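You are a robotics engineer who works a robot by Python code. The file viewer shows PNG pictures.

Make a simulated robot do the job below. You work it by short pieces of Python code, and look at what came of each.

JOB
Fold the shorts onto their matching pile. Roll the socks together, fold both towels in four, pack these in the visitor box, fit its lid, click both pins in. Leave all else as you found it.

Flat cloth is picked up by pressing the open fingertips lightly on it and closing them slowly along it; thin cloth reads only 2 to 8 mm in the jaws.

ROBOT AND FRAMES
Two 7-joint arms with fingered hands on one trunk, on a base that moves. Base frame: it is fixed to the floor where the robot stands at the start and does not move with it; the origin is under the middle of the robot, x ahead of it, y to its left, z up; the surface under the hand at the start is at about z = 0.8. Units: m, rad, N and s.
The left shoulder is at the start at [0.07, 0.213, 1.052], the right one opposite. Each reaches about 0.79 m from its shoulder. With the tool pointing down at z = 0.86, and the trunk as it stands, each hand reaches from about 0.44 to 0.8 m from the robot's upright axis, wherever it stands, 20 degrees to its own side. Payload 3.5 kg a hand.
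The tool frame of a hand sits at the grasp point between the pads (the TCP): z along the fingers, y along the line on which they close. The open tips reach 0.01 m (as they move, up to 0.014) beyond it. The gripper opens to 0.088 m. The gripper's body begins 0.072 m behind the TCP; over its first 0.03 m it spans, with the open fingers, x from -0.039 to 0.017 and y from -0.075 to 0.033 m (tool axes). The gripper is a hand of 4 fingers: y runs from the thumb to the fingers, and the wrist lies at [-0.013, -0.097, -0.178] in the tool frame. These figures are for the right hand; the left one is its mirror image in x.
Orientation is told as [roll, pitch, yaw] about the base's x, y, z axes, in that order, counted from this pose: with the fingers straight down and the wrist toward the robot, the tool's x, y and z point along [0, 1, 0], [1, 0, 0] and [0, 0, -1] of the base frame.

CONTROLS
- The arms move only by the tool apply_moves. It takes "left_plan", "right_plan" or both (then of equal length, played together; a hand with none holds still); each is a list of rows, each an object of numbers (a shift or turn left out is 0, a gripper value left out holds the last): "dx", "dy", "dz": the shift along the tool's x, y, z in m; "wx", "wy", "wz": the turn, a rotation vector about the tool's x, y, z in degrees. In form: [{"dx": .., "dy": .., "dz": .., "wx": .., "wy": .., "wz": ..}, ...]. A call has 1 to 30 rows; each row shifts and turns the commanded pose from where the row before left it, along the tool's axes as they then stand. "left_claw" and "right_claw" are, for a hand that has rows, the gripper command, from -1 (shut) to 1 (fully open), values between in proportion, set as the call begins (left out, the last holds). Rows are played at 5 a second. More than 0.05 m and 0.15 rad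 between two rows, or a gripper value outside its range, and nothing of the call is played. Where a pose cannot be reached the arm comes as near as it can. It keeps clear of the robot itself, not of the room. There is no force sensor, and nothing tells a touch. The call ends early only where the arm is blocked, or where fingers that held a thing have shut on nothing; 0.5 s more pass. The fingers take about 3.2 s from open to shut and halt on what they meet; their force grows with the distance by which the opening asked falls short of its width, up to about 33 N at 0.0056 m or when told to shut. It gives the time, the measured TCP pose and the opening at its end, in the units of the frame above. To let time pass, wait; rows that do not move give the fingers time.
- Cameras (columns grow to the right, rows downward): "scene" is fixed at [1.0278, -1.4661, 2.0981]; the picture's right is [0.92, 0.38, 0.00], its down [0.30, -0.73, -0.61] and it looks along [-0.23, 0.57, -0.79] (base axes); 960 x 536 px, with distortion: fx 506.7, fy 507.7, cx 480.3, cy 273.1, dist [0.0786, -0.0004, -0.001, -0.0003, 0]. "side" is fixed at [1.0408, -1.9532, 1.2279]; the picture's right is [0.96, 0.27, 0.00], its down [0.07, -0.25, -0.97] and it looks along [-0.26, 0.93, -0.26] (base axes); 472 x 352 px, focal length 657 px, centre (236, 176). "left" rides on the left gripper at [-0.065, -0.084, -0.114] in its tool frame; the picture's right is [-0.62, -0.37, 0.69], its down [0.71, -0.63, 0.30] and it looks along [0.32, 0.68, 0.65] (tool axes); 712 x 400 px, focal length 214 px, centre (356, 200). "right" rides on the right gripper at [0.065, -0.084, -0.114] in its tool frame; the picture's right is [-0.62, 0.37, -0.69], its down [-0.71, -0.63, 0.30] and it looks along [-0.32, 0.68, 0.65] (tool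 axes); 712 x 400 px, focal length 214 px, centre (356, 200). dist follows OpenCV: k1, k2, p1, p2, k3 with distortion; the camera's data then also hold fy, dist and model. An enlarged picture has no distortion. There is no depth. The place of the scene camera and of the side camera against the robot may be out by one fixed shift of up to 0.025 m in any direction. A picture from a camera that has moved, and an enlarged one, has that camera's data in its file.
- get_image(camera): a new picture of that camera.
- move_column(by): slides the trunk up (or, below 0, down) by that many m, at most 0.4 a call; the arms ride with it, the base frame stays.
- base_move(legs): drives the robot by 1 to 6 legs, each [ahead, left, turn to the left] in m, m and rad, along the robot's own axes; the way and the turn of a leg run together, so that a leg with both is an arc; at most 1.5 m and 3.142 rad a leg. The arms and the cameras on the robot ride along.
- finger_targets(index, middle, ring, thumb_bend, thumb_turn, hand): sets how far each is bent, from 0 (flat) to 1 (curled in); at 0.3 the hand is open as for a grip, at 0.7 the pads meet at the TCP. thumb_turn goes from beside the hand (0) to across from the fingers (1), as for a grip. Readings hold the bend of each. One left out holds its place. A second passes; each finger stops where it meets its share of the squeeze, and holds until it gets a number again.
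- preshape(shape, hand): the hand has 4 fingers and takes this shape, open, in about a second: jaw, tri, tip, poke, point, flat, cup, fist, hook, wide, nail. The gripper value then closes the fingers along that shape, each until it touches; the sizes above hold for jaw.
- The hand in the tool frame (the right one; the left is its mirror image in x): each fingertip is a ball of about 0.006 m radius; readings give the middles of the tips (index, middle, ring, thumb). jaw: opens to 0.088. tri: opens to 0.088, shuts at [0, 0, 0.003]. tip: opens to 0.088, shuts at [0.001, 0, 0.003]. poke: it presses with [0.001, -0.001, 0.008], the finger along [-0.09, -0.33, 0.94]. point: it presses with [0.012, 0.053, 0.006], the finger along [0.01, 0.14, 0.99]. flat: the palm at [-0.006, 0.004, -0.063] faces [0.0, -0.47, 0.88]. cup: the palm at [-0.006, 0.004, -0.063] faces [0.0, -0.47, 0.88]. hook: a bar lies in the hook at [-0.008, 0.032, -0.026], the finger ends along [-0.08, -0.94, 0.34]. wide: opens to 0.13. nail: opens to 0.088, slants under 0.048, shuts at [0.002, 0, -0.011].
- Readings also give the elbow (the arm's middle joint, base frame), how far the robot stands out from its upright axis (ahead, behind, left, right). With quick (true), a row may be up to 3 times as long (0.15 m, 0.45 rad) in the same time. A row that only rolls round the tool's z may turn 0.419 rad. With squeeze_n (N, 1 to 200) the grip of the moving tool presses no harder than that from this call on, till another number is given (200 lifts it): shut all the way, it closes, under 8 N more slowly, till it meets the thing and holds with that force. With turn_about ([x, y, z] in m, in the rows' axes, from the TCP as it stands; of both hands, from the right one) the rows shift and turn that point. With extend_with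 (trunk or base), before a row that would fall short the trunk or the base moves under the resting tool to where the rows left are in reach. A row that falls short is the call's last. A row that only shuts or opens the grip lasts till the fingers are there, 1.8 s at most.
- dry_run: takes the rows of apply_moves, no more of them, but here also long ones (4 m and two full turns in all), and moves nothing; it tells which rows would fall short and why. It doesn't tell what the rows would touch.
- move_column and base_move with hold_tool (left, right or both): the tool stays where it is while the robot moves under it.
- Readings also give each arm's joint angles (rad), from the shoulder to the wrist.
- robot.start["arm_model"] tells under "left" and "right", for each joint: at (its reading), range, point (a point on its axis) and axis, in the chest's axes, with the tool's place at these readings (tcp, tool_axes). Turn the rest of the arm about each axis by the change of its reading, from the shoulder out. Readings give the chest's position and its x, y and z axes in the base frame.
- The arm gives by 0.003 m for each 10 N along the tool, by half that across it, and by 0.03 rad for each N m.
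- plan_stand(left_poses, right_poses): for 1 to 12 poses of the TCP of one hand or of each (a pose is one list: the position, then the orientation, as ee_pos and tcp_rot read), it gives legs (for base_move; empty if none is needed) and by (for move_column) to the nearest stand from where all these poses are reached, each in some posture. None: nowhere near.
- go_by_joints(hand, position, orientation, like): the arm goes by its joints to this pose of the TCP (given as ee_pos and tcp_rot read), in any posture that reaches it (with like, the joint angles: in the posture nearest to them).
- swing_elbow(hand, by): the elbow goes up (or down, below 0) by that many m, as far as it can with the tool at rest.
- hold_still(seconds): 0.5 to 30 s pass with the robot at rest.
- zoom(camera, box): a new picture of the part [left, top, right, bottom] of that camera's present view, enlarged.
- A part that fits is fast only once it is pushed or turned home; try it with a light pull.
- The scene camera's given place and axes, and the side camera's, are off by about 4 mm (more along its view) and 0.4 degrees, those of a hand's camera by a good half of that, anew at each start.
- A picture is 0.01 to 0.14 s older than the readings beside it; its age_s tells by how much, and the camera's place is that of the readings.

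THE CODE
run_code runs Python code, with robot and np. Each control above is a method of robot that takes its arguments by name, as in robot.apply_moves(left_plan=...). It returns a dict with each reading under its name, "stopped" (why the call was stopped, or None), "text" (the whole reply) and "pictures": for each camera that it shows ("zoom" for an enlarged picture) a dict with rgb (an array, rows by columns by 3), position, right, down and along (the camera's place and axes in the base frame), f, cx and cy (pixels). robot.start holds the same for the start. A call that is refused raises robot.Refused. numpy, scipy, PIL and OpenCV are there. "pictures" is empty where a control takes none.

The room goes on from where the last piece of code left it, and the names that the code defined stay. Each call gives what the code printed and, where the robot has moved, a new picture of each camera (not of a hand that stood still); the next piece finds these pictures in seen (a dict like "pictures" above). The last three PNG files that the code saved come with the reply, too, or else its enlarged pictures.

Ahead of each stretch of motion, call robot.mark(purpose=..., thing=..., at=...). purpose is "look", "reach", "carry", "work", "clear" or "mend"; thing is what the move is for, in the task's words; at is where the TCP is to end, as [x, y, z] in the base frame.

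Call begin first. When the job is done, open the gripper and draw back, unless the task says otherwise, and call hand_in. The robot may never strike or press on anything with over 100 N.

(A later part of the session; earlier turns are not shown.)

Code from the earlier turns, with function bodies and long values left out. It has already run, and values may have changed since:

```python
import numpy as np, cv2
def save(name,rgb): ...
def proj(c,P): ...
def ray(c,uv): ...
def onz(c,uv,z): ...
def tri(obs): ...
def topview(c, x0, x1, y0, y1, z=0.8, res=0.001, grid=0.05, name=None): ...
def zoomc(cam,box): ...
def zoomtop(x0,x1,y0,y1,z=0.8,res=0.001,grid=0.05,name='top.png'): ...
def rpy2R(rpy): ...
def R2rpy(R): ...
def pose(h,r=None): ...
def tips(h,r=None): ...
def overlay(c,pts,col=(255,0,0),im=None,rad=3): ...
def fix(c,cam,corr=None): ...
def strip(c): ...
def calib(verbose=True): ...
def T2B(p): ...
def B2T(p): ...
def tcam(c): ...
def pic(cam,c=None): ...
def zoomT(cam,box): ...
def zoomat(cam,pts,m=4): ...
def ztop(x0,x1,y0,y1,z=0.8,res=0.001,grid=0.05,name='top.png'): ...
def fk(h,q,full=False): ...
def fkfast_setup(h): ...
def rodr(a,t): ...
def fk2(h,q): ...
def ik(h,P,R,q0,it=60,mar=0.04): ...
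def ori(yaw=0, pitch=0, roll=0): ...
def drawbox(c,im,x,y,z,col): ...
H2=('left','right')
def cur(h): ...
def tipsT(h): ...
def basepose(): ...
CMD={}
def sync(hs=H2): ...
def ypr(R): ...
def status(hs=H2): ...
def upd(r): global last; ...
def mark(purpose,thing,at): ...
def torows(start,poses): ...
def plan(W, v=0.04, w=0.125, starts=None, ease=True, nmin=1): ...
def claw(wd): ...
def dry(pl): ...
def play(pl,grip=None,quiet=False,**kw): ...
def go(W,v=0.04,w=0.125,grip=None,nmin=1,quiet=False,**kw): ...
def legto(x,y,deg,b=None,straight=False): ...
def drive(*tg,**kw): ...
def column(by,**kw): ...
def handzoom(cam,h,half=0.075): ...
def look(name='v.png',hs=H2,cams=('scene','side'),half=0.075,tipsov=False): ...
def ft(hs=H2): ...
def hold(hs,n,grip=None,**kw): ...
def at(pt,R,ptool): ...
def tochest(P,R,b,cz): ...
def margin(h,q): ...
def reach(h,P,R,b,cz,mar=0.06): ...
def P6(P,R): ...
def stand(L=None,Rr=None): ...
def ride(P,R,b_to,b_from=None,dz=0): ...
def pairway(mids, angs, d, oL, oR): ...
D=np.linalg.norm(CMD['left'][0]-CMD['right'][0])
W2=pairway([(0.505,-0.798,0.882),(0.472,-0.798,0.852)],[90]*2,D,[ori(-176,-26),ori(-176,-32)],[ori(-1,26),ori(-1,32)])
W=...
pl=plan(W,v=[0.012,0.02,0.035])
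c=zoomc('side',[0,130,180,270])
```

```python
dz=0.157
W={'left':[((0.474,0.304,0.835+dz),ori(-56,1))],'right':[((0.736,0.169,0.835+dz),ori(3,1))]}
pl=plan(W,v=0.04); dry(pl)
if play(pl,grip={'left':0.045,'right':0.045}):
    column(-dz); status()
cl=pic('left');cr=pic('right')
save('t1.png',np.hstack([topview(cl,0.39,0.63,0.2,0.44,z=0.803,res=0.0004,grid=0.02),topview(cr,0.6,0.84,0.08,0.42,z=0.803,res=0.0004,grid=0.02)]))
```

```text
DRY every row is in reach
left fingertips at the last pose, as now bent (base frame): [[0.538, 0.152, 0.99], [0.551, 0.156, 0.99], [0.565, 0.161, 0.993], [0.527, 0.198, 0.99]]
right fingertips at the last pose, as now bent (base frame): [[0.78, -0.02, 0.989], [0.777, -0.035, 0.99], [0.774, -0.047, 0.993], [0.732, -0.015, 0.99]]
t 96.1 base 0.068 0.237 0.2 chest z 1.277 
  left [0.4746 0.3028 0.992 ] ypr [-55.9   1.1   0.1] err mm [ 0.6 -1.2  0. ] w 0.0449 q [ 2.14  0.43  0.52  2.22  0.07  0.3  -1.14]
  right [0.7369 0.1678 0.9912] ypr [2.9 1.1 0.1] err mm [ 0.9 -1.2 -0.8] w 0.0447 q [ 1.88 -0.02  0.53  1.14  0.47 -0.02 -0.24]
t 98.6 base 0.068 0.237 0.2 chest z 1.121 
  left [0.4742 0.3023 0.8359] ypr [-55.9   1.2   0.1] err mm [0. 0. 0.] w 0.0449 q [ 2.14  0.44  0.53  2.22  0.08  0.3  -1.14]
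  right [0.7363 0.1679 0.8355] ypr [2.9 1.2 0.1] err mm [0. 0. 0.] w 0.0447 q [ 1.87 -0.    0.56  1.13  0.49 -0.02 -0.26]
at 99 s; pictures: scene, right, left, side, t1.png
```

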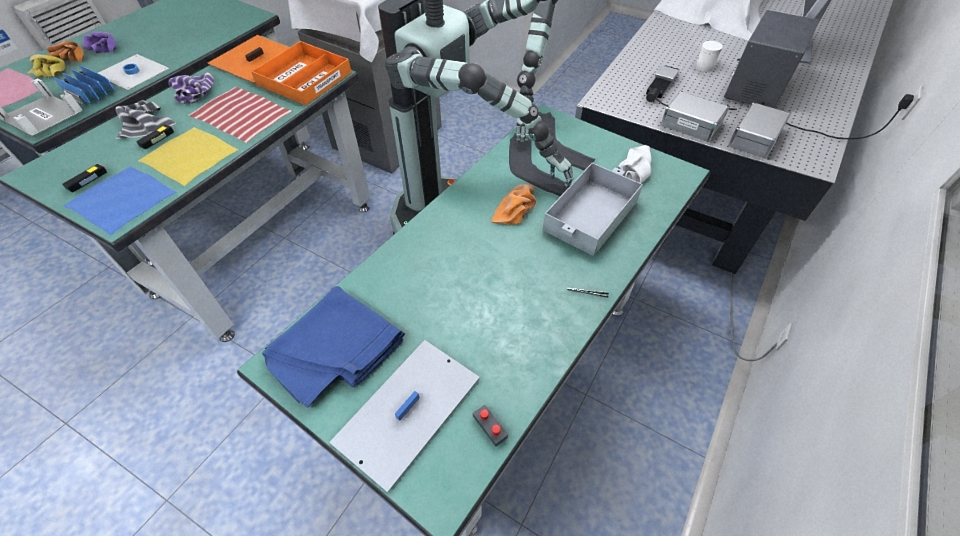

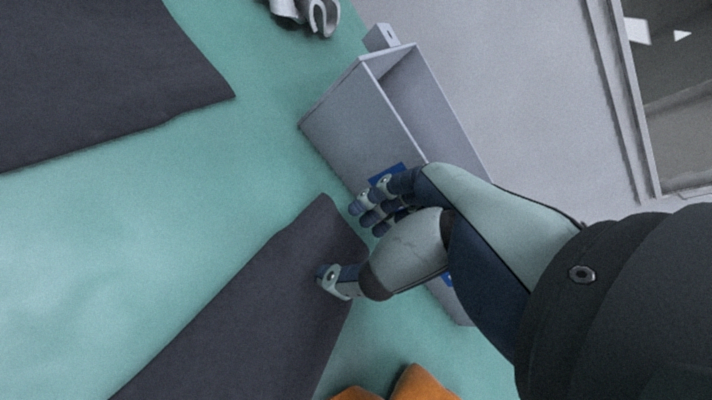

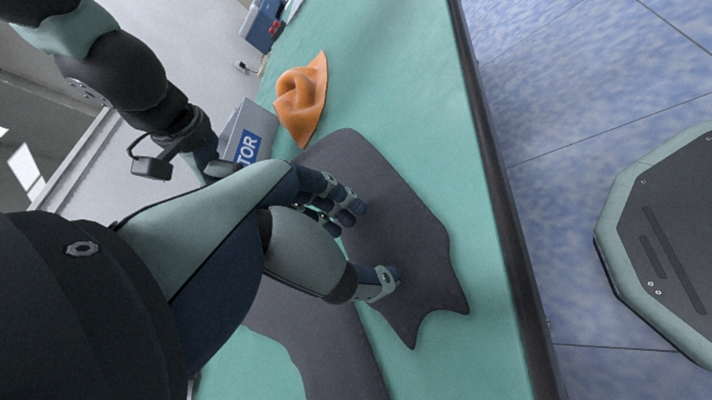

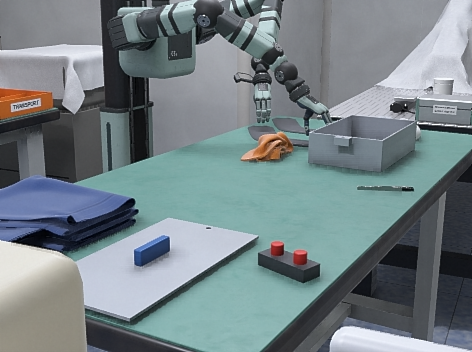

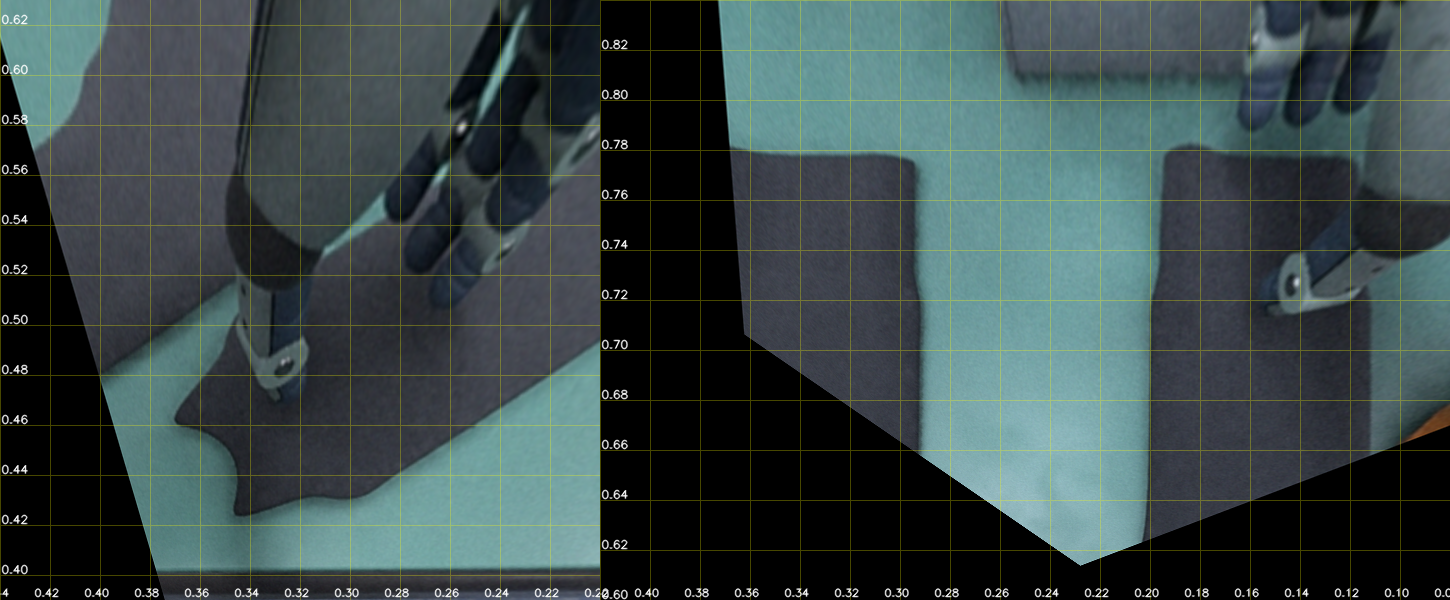

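```python
def touch(T,zc=0.8125,press=0.0025,v=0.012,zmin=0.800):
    # T: hand -> (x,y); go down to just over the expected contact, then in small steps till the arm gives
    hs=list(T); go({h:[((T[h][0],T[h][1],zc+0.003),None)] for h in hs},v=v,quiet=True)
    e0={h:min(cur(h)[0][2]-CMD[h][0][2],0.0012) for h in hs}; step={h:0.005 for h in hs}
    for it in range(5):
        go({h:[((T[h][0],T[h][1],max(zmin,CMD[h][0][2]-step[h])),None)] for h in hs},v=0.006,quiet=True)
        give={h:cur(h)[0][2]-CMD[h][0][2]-e0[h] for h in hs}
        step={h:(0 if give[h]>press*0.55 else min(0.004,press-give[h]+0.001)) for h in hs}
        if not any(step.values()): break
    status(hs); ft(hs)
def pinch(hs,shift=None,n=9,**kw):
    shift=shift or {}
    pl={h:[(CMD[h][0]+np.array(shift.get(h,(0,0,0)),float)*min(1,(i+1)/n),CMD[h][1]) for i in range(n+1)] for h in hs}
    ok=play(pl,grip={h:0 for h in hs},**kw); ft(hs); return ok
dfoot=np.array([0.556,-0.831,0])
touch({'left':(0.471,0.308),'right':(0.737,0.161)})
pinch(H2,{'left':dfoot*0.018,'right':(-0.018,0,0)})
look(half=0.1)
```

```text
t 101.5 base 0.068 0.237 0.2 chest z 1.121 
  left [0.4708 0.3076 0.8105] ypr [-55.9   1.1   0.2] err mm [-0.2 -0.4  3.5] w 0.0454 q [ 2.05  0.44  0.5   2.19  0.03  0.34 -1.21]
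  right [0.7373 0.1617 0.8131] ypr [2.9 1.1 0.1] err mm [0.3 0.7 2.6] w 0.0456 q [ 1.82 -0.    0.54  1.09  0.46 -0.   -0.27]
  tips left [[-5.9, 28.2, 3.2], [9.4, 28.0, 3.6], [22.7, 29.0, -0.3], [0.3, -30.1, 3.1]] z [0.8078 0.8075 0.8114 0.8068]
  tips right [[4.6, 29.3, 3.9], [-9.4, 29.1, 2.7], [-23.0, 28.8, 0.2], [0.0, -28.7, 3.0]] z [0.8098 0.8109 0.8134 0.8096]
t 104.0 base 0.068 0.237 0.0 chest z 1.121 
  left [0.4821 0.2927 0.8112] ypr [-55.9   1.2   0.3] err mm [ 1.1 -0.3  4.2] w 0.0000 q [ 2.04  0.39  0.53  2.14  0.05  0.33 -1.16]
  right [0.7204 0.1616 0.8135] ypr [2.9 1.4 0.1] err mm [1.4 0.6 3. ] w 0.0000 q [ 1.86  0.02  0.55  1.22  0.47  0.07 -0.24]
  tips left [[-6.2, 1.8, 3.4], [9.0, 1.8, 4.3], [23.1, -0.4, -0.4], [0.3, -9.8, 3.4]] z [0.8078 0.807  0.8117 0.8076]
  tips right [[4.6, 2.0, 4.2], [-8.2, 1.6, 3.7], [-22.5, -1.7, 0.6], [-0.3, -7.9, 3.0]] z [0.8094 0.8098 0.8128 0.8103]
at 104 s; pictures: scene, right, left, side, v.png
```

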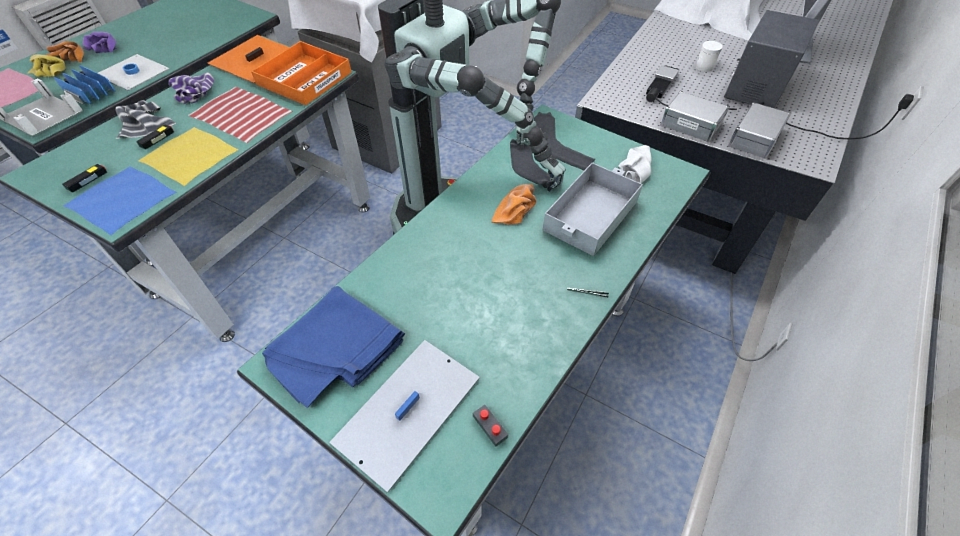

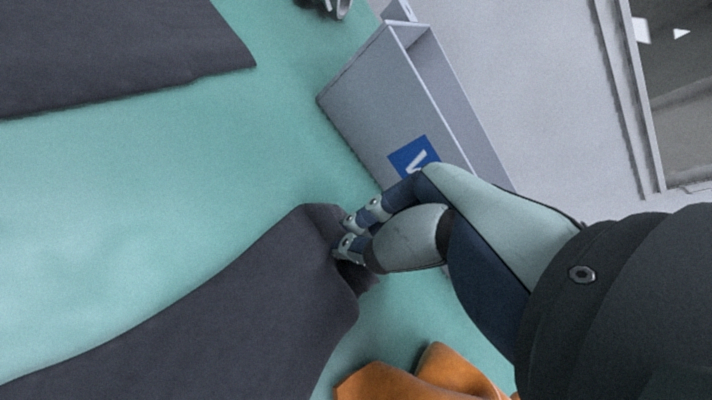

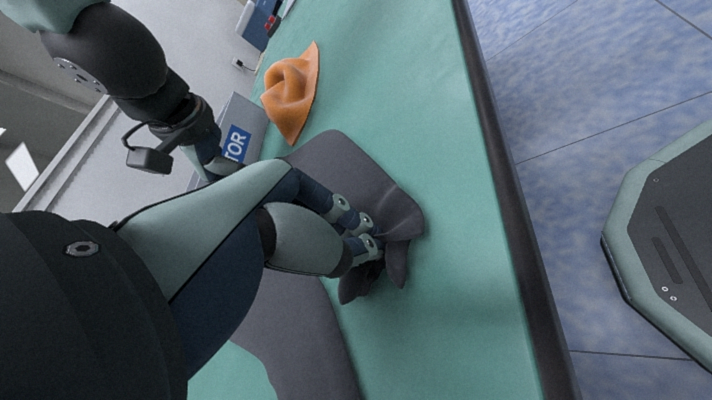

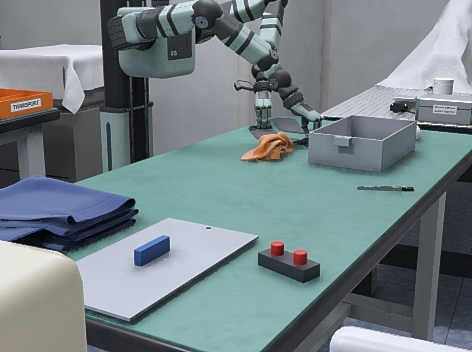

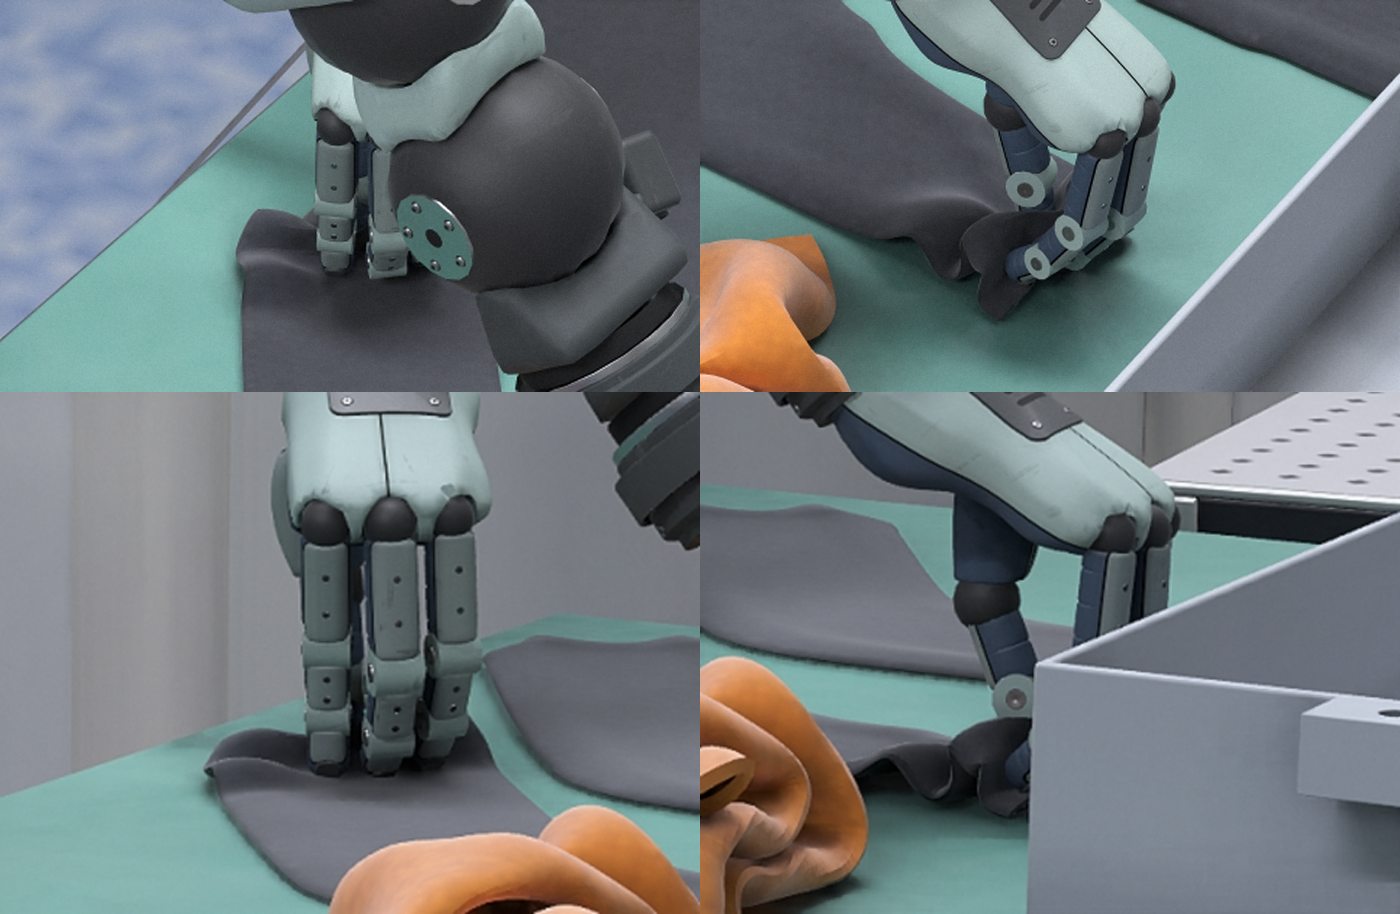

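```python
mark('carry','socks',[0.72,0.342,0.82])
go({h:[(CMD[h][0]*[1,1,0]+[0,0,0.872],None)] for h in H2},v=0.02)
b=basepose(); drive((b[0],b[1]+0.172,np.degrees(b[2])))
c=zoomc('side',[220,70,360,175]); save('z1.png',cv2.resize(c['rgb'],None,fx=2,fy=2))
ztop(0.38,0.9,0.1,0.62,z=0.805,res=0.0006,name='t1.png');
```

```text
t 105.9 base 0.068 0.237 0.2 chest z 1.120 
  left [0.4815 0.2933 0.8724] ypr [-55.9   1.2   0. ] err mm [0.5 0.2 0.4] w 0.0000 q [ 2.25  0.42  0.56  2.22  0.13  0.22 -1.03]
  right [0.7196 0.1613 0.8716] ypr [2.9 1.1 0.2] err mm [ 0.6  0.3 -0.4] w 0.0000 q [ 2.01  0.04  0.58  1.3   0.52 -0.   -0.22]
t 107.9 base 0.064 0.414 -0.0 chest z 1.120 
  left [0.482  0.4656 0.8723] ypr [-56.1   1.3   0. ] err mm [0. 0. 0.] w 0.0000 q [ 2.25  0.42  0.56  2.22  0.13  0.22 -1.03]
  right [0.7202 0.3332 0.872 ] ypr [ 2.8  1.1 -0.1] err mm [0. 0. 0.] w 0.0000 q [ 2.01  0.04  0.58  1.3   0.52 -0.01 -0.23]
at 108 s; pictures: scene, right, left, side, z1.png, t1.png
```

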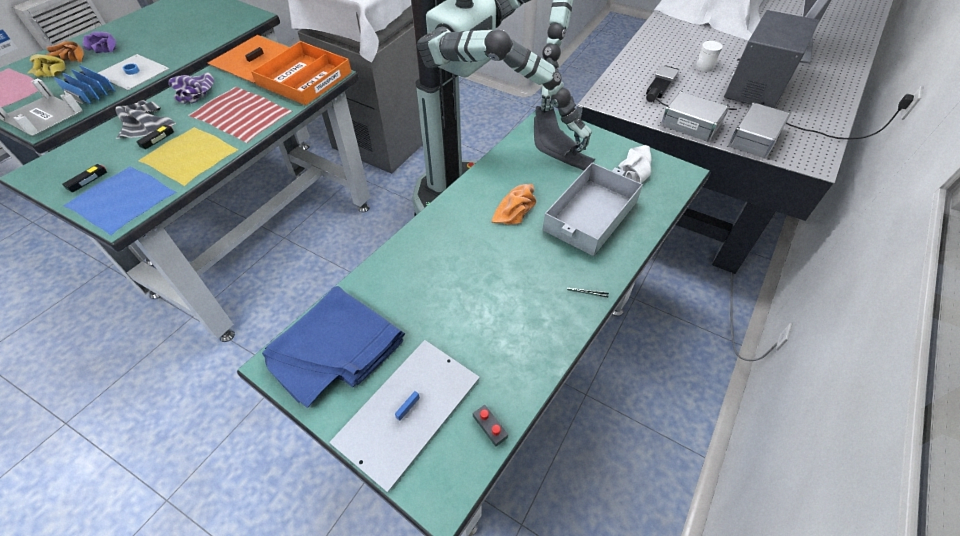

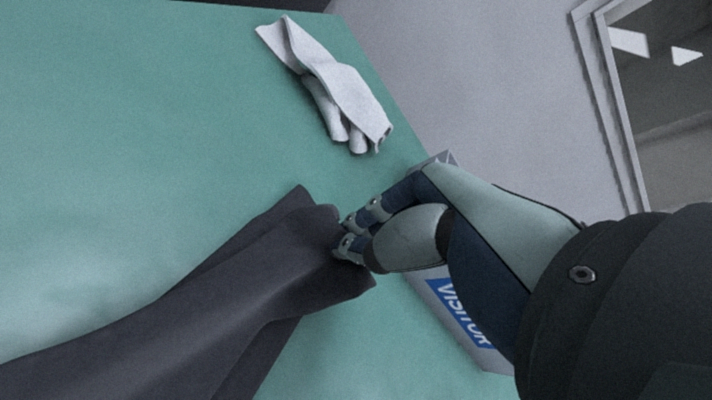

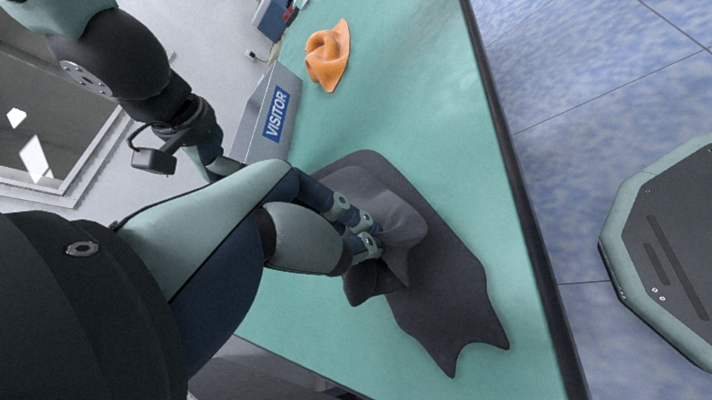

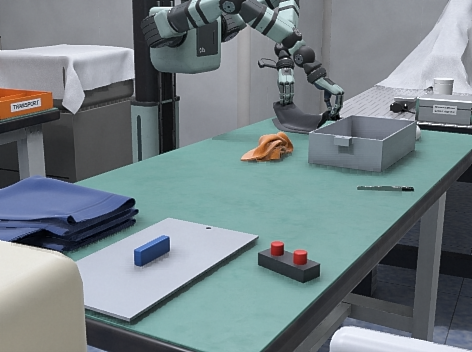

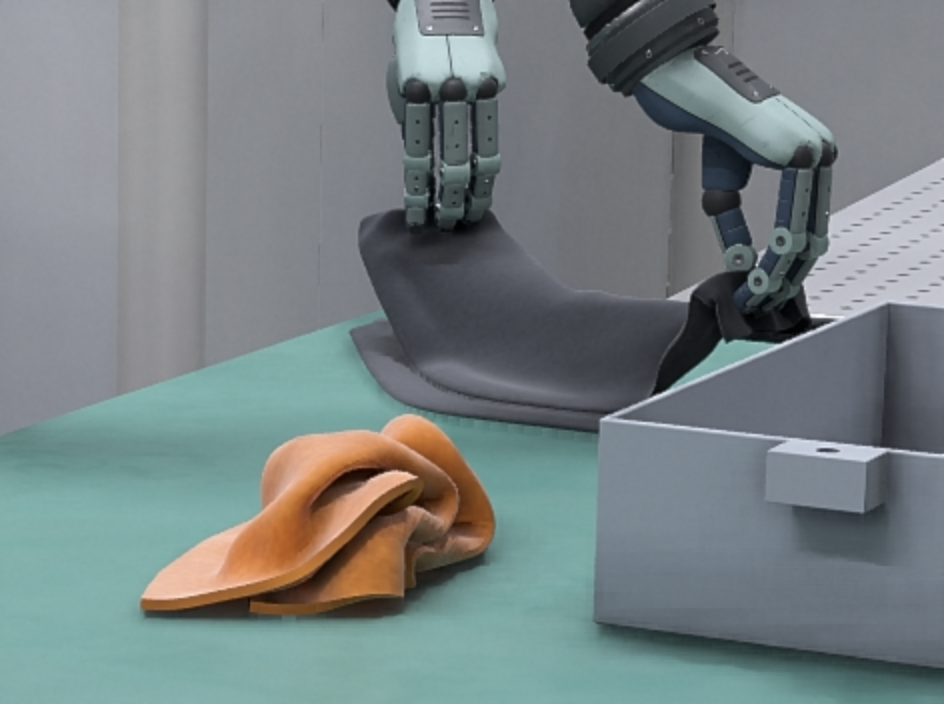

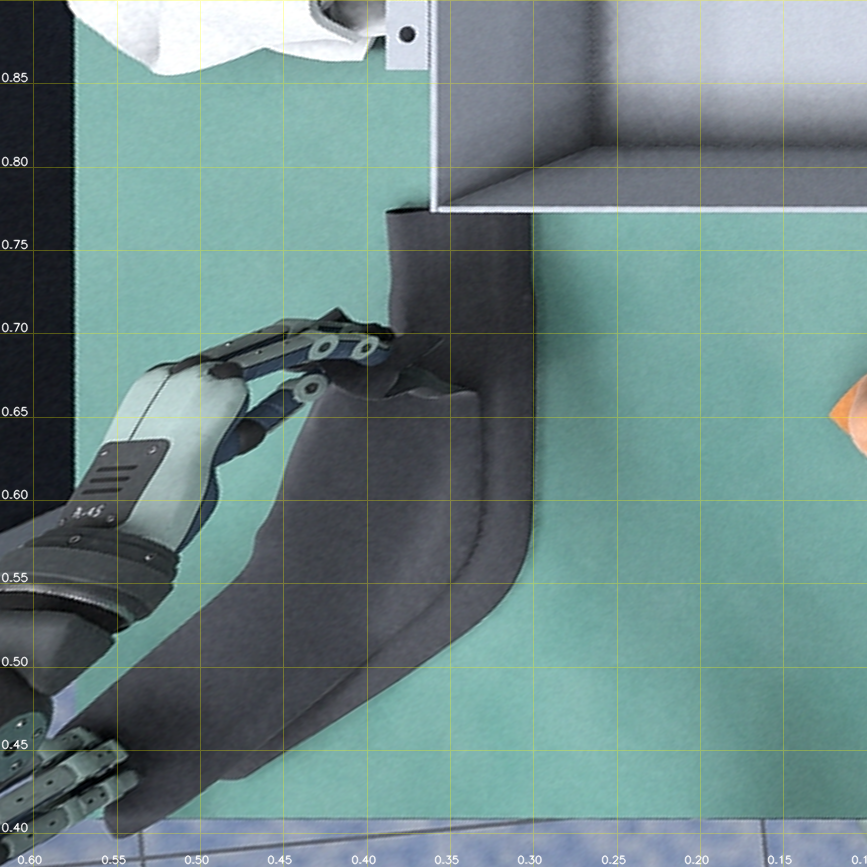

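```python
go({'left':[((0.481,0.464,0.84),None),((0.480,0.473,0.8165),None)],'right':[((0.72,0.332,0.84),None),((0.721,0.341,0.8185),None)]},v=0.012,quiet=True)
def spread(hs,shift,wd=0.045,n=6):
    pl={h:[(CMD[h][0]+np.array(shift.get(h,(0,0,0)),float)*min(1,(i+1)/n),CMD[h][1]) for i in range(n+1)] for h in hs}
    return play(pl,grip={h:wd for h in hs})
spread(H2,{'left':-dfoot*0.018,'right':(0.018,0,0)})
look(half=0.1)
ztop(0.38,0.9,0.2,0.62,z=0.805,res=0.0006,name='t1.png');
```

```text
t 111.4 base 0.064 0.414 -0.0 chest z 1.121 
  left [0.4695 0.4868 0.8173] ypr [-56.1   1.1   0.1] err mm [-0.5 -1.1  0.8] w 0.0455 q [ 2.09  0.46  0.47  2.22  0.02  0.33 -1.22]
  right [0.7388 0.3406 0.8187] ypr [ 2.8  1.1 -0.1] err mm [-0.2 -0.4  0.2] w 0.0447 q [ 1.83 -0.03  0.53  1.09  0.47 -0.02 -0.25]
at 111 s; pictures: scene, right, left, side, v.png, t1.png
```

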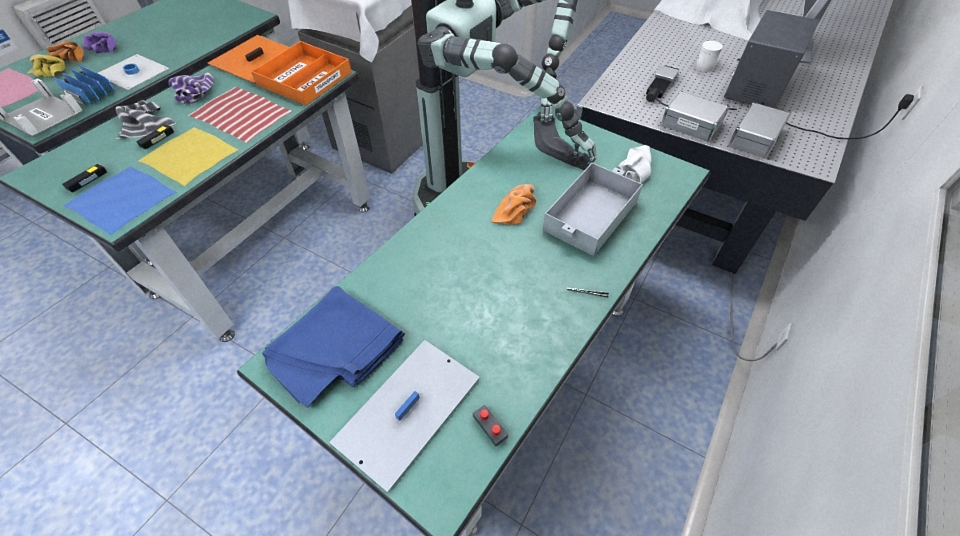

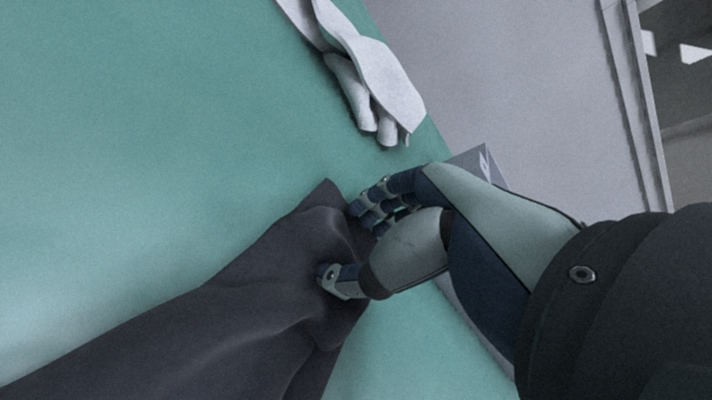

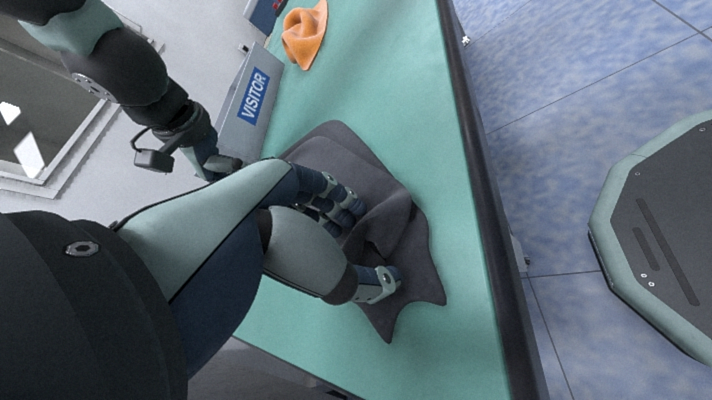

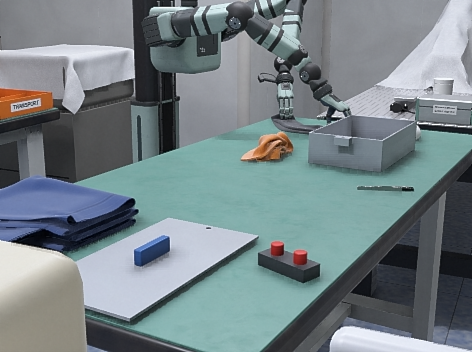

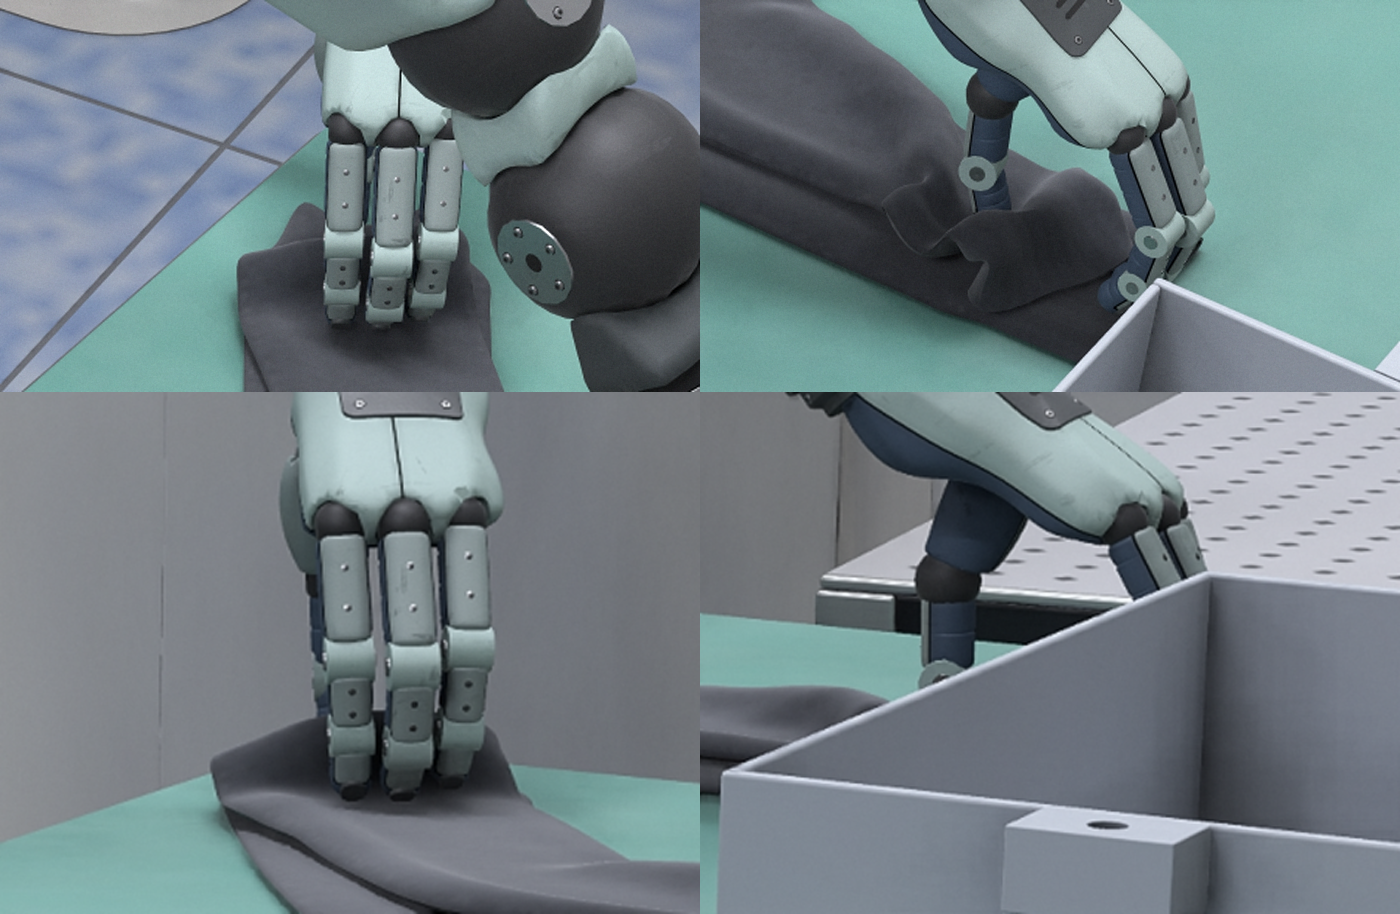

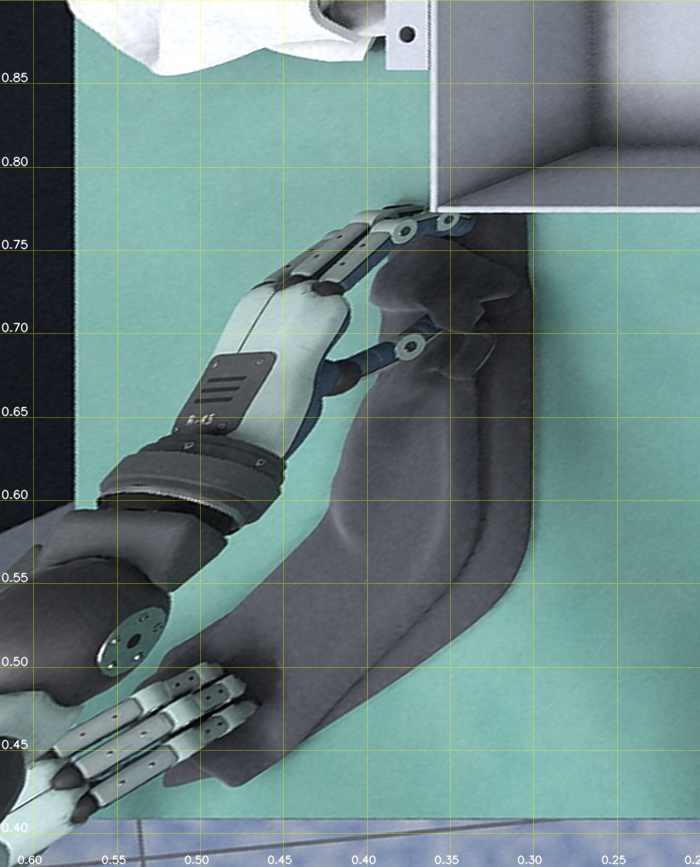

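```python
S0_=np.array([0.450,0.524,0]); nfoot=np.array([0.831,0.556,0])
def fs(s,z,n=-0.005): return S0_+dfoot*s+nfoot*n+[0,0,z]
b=basepose(); bb=(b[0],b[1],np.degrees(b[2]))
for p in(-40,-55,-70,-80):
    q=reach('left',fs(0.105,0.845),ori(-56,p),bb,1.12); print(p,None if q is None else q.round(2))
mark('reach','socks',fs(0.029,0.812))
W={'left':[(fs(0.040,0.828),ori(-56,2)),(fs(0.030,0.828),ori(-56,3)),(fs(0.029,0.820),ori(-56,3))],
   'right':[((0.738,0.338,0.86),ori(3,1)),((0.66,0.24,0.92),ori(8,0)),((0.52,0.08,0.92),ori(10,0))]}
pl=plan(W,v=[0.02,0.04,0.045]); dry(pl); play(pl,grip={'left':0.062})
look(hs=['left'],half=0.09)
ztop(0.38,0.9,0.2,0.62,z=0.805,res=0.0006,name='t1.png');
```

```text
-40 [ 2.04 -0.16  0.75  1.45  0.76 -0.59 -0.92]
-55 None
-70 None
-80 None
DRY every row is in reach
left fingertips at the last pose, as now bent (base frame): [[0.575, 0.338, 0.819], [0.588, 0.343, 0.819], [0.602, 0.347, 0.822], [0.56, 0.395, 0.817]]
right fingertips at the last pose, as now bent (base frame): [[0.552, -0.05, 0.916], [0.551, -0.064, 0.916], [0.55, -0.078, 0.919], [0.494, -0.05, 0.917]]
t 114.9 base 0.064 0.414 -0.0 chest z 1.120 
  left [0.4616 0.4959 0.8213] ypr [-56.    2.6   0. ] err mm [-0.4 -1.2  1.3] w 0.0615 q [ 2.11  0.53  0.44  2.26 -0.02  0.34 -1.28]
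  right [0.5199 0.078  0.919 ] ypr [10.  -0.2  0.4] err mm [-0.1 -2.  -1. ] w 0.0447 q [ 2.86  0.93 -0.06  2.17  0.38  0.09 -0.91]
at 115 s; pictures: scene, right, left, side, v.png, t1.png
```

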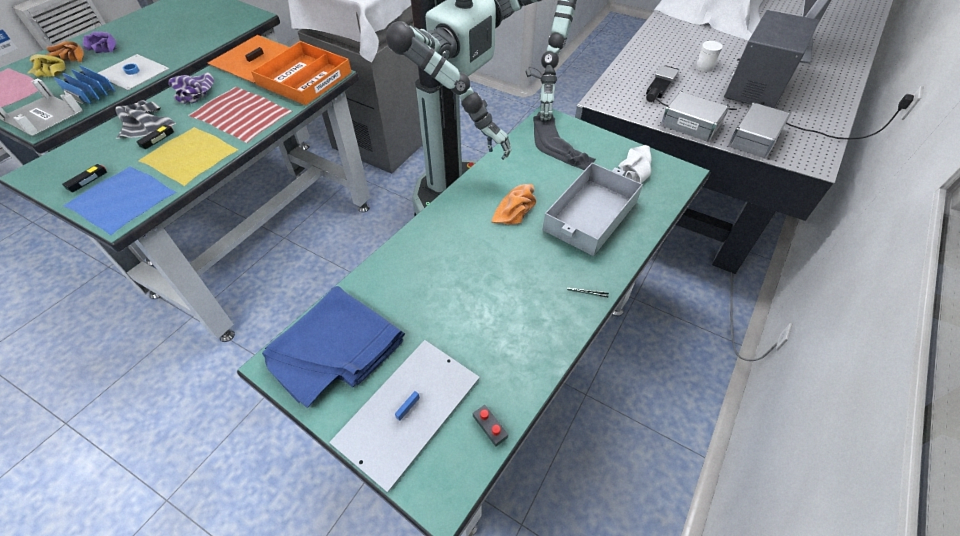

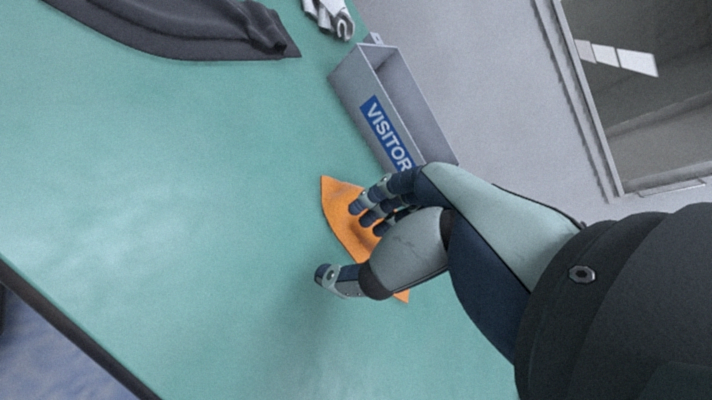

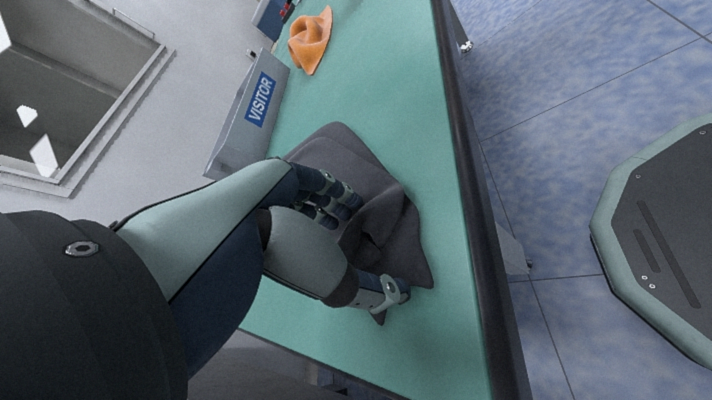

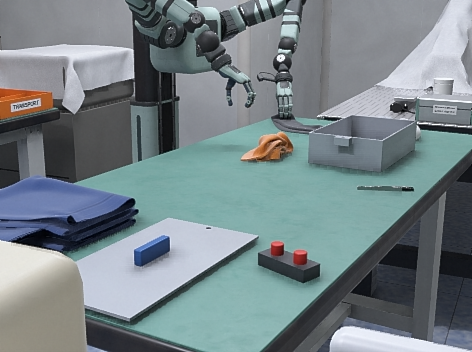

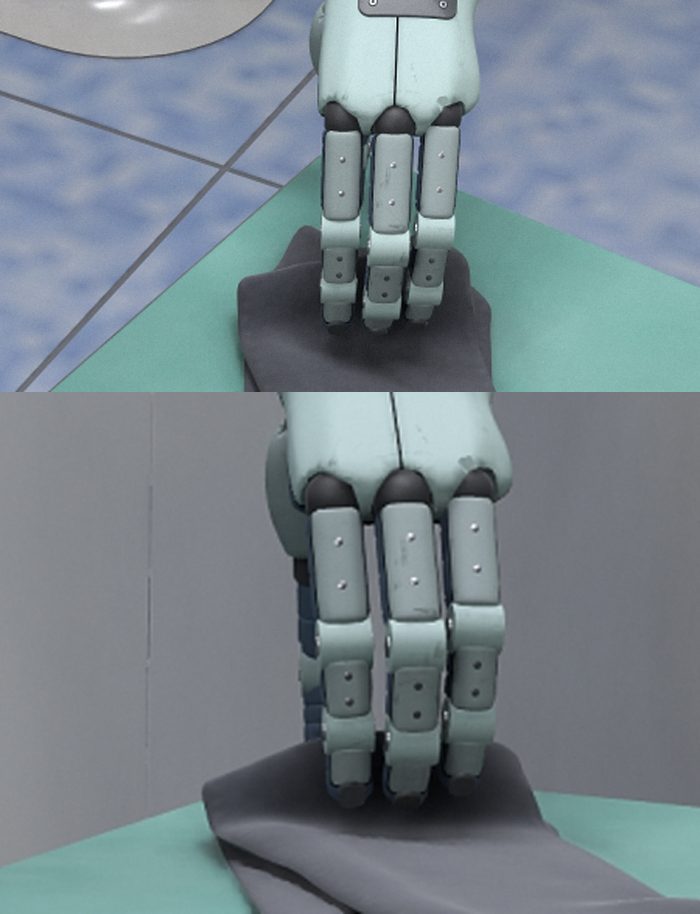

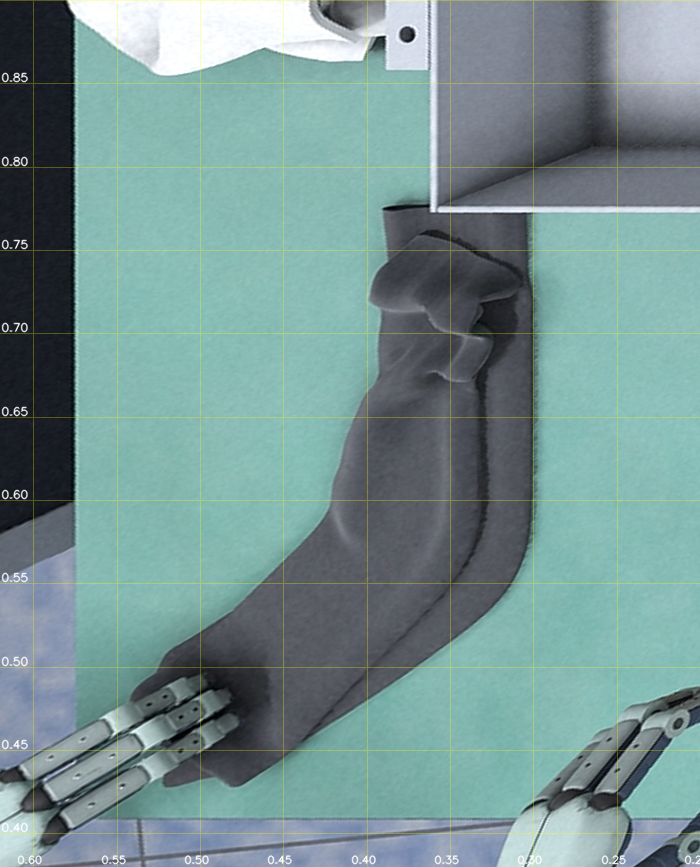

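```python
P=fs(0.029,0.8); touch({'left':(P[0],P[1])},zc=0.812)
pinch(['left'],{'left':dfoot*0.024},n=11)
look(hs=['left'],half=0.09)
c=zoomc('left',[250,120,520,340]); save('z1.png',c['rgb'])
```

```text
t 116.6 base 0.064 0.414 -0.0 chest z 1.120 
  left [0.4614 0.4955 0.8103] ypr [-55.9   2.8   0.1] err mm [-0.6 -1.6  3.3] w 0.0613 q [ 2.06  0.52  0.43  2.24 -0.04  0.36 -1.31]
  tips left [[-5.1, 37.7, 2.6], [9.4, 36.4, 2.6], [23.1, 36.9, 0.3], [0.3, -37.0, 2.3]] z [0.8095 0.8095 0.8119 0.8062]
t 119.5 base 0.064 0.414 -0.0 chest z 1.120 
  left [0.4758 0.4745 0.8125] ypr [-55.9   3.2   0.1] err mm [ 0.5 -2.7  5.5] w 0.0000 q [ 2.05  0.45  0.48  2.18 -0.03  0.35 -1.24]
  tips left [[-4.2, 4.6, 4.4], [8.6, 4.3, 4.2], [23.2, -1.3, 0.9], [0.2, -15.7, 4.0]] z [0.8084 0.8086 0.8116 0.8076]
at 120 s; pictures: scene, left, side, v.png, z1.png
```

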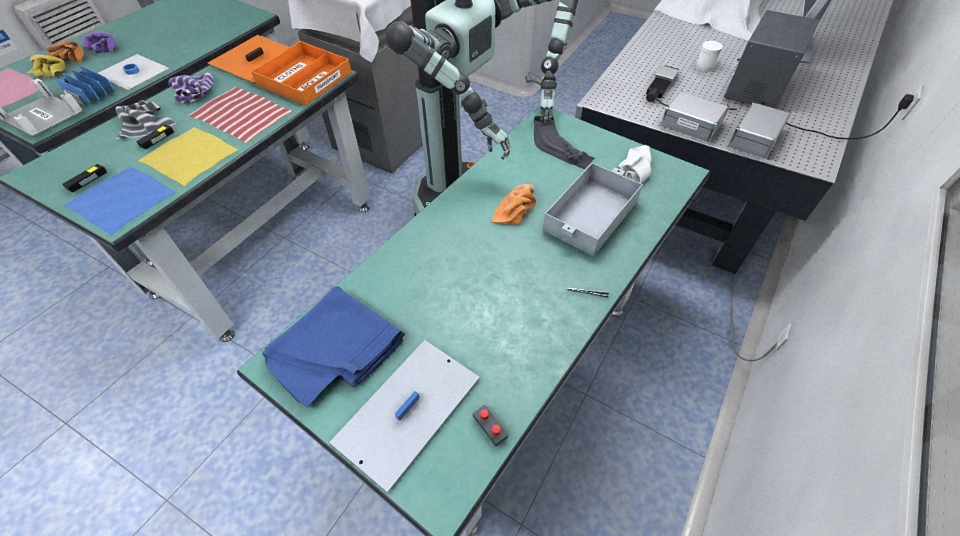

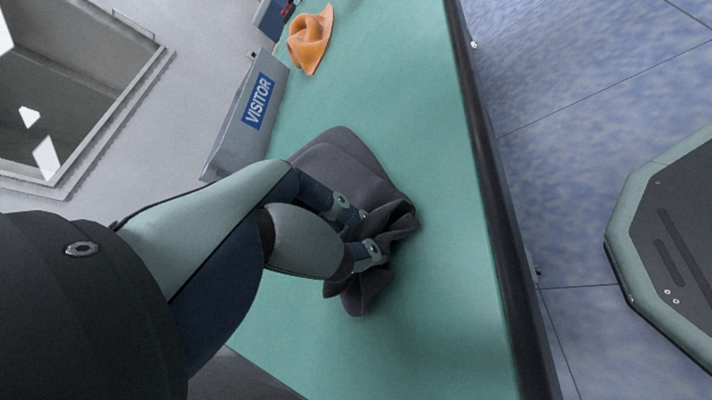

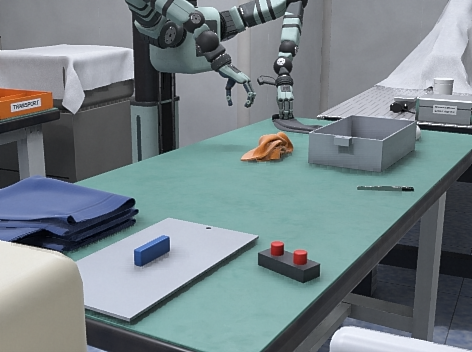

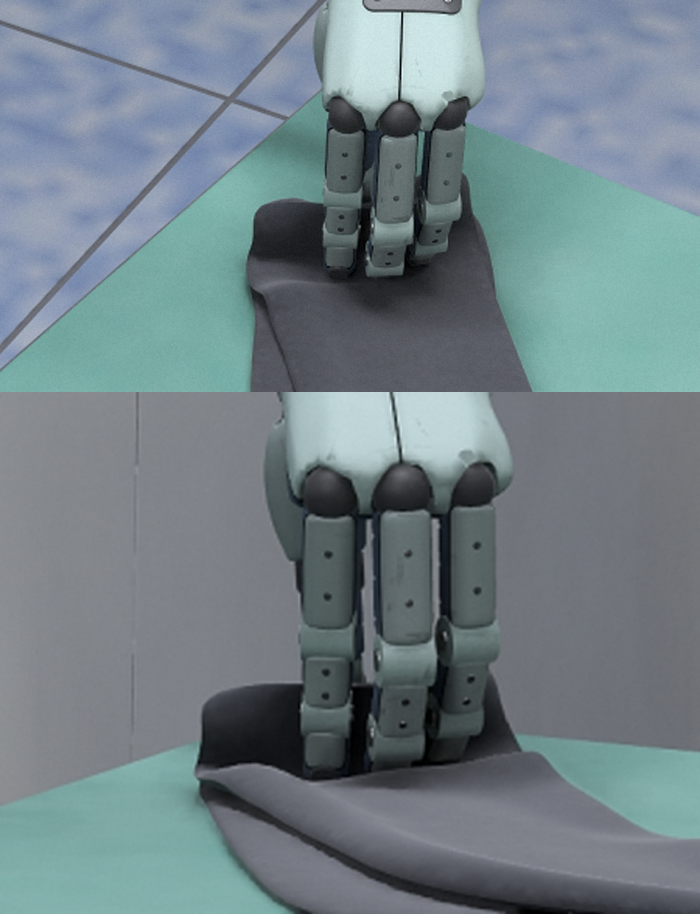

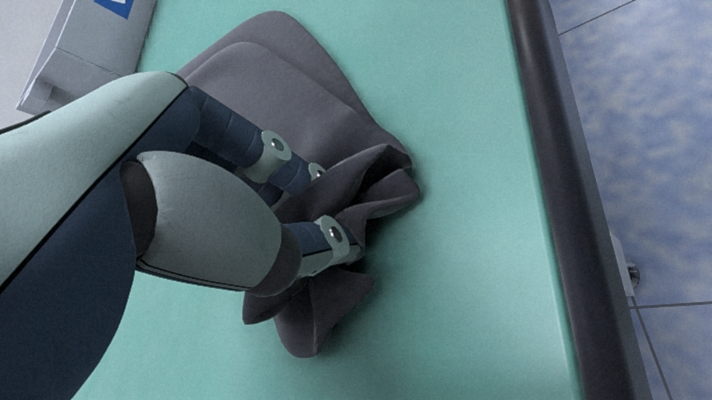

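```python
mark('work','socks',fs(0.115,0.838))
W={'left':[(fs(0.062,0.836),ori(-55,-6)),(fs(0.088,0.850,-0.003),ori(-52,-26)),(fs(0.116,0.840,0.0),ori(-49,-45))]}
pl=plan(W,v=0.014); dry(pl); play(pl)
look(hs=['left'],half=0.09)
c=zoomc('left',[200,100,560,380]); save('z1.png',c['rgb'])
```

```text
DRY every row is in reach
left fingertips at the last pose, as now bent (base frame): [[0.599, 0.284, 0.836], [0.612, 0.29, 0.836], [0.624, 0.297, 0.842], [0.599, 0.296, 0.847]]
t 122.3 base 0.064 0.414 -0.0 chest z 1.120 
  left [0.5141 0.4262 0.8417] ypr [-48.7 -45.1   0.3] err mm [-0.4 -1.4  1.7] w 0.0000 q [ 2.06 -0.3   0.57  1.34  0.6  -0.78 -0.72]
at 123 s; pictures: scene, left, side, v.png, z1.png
```

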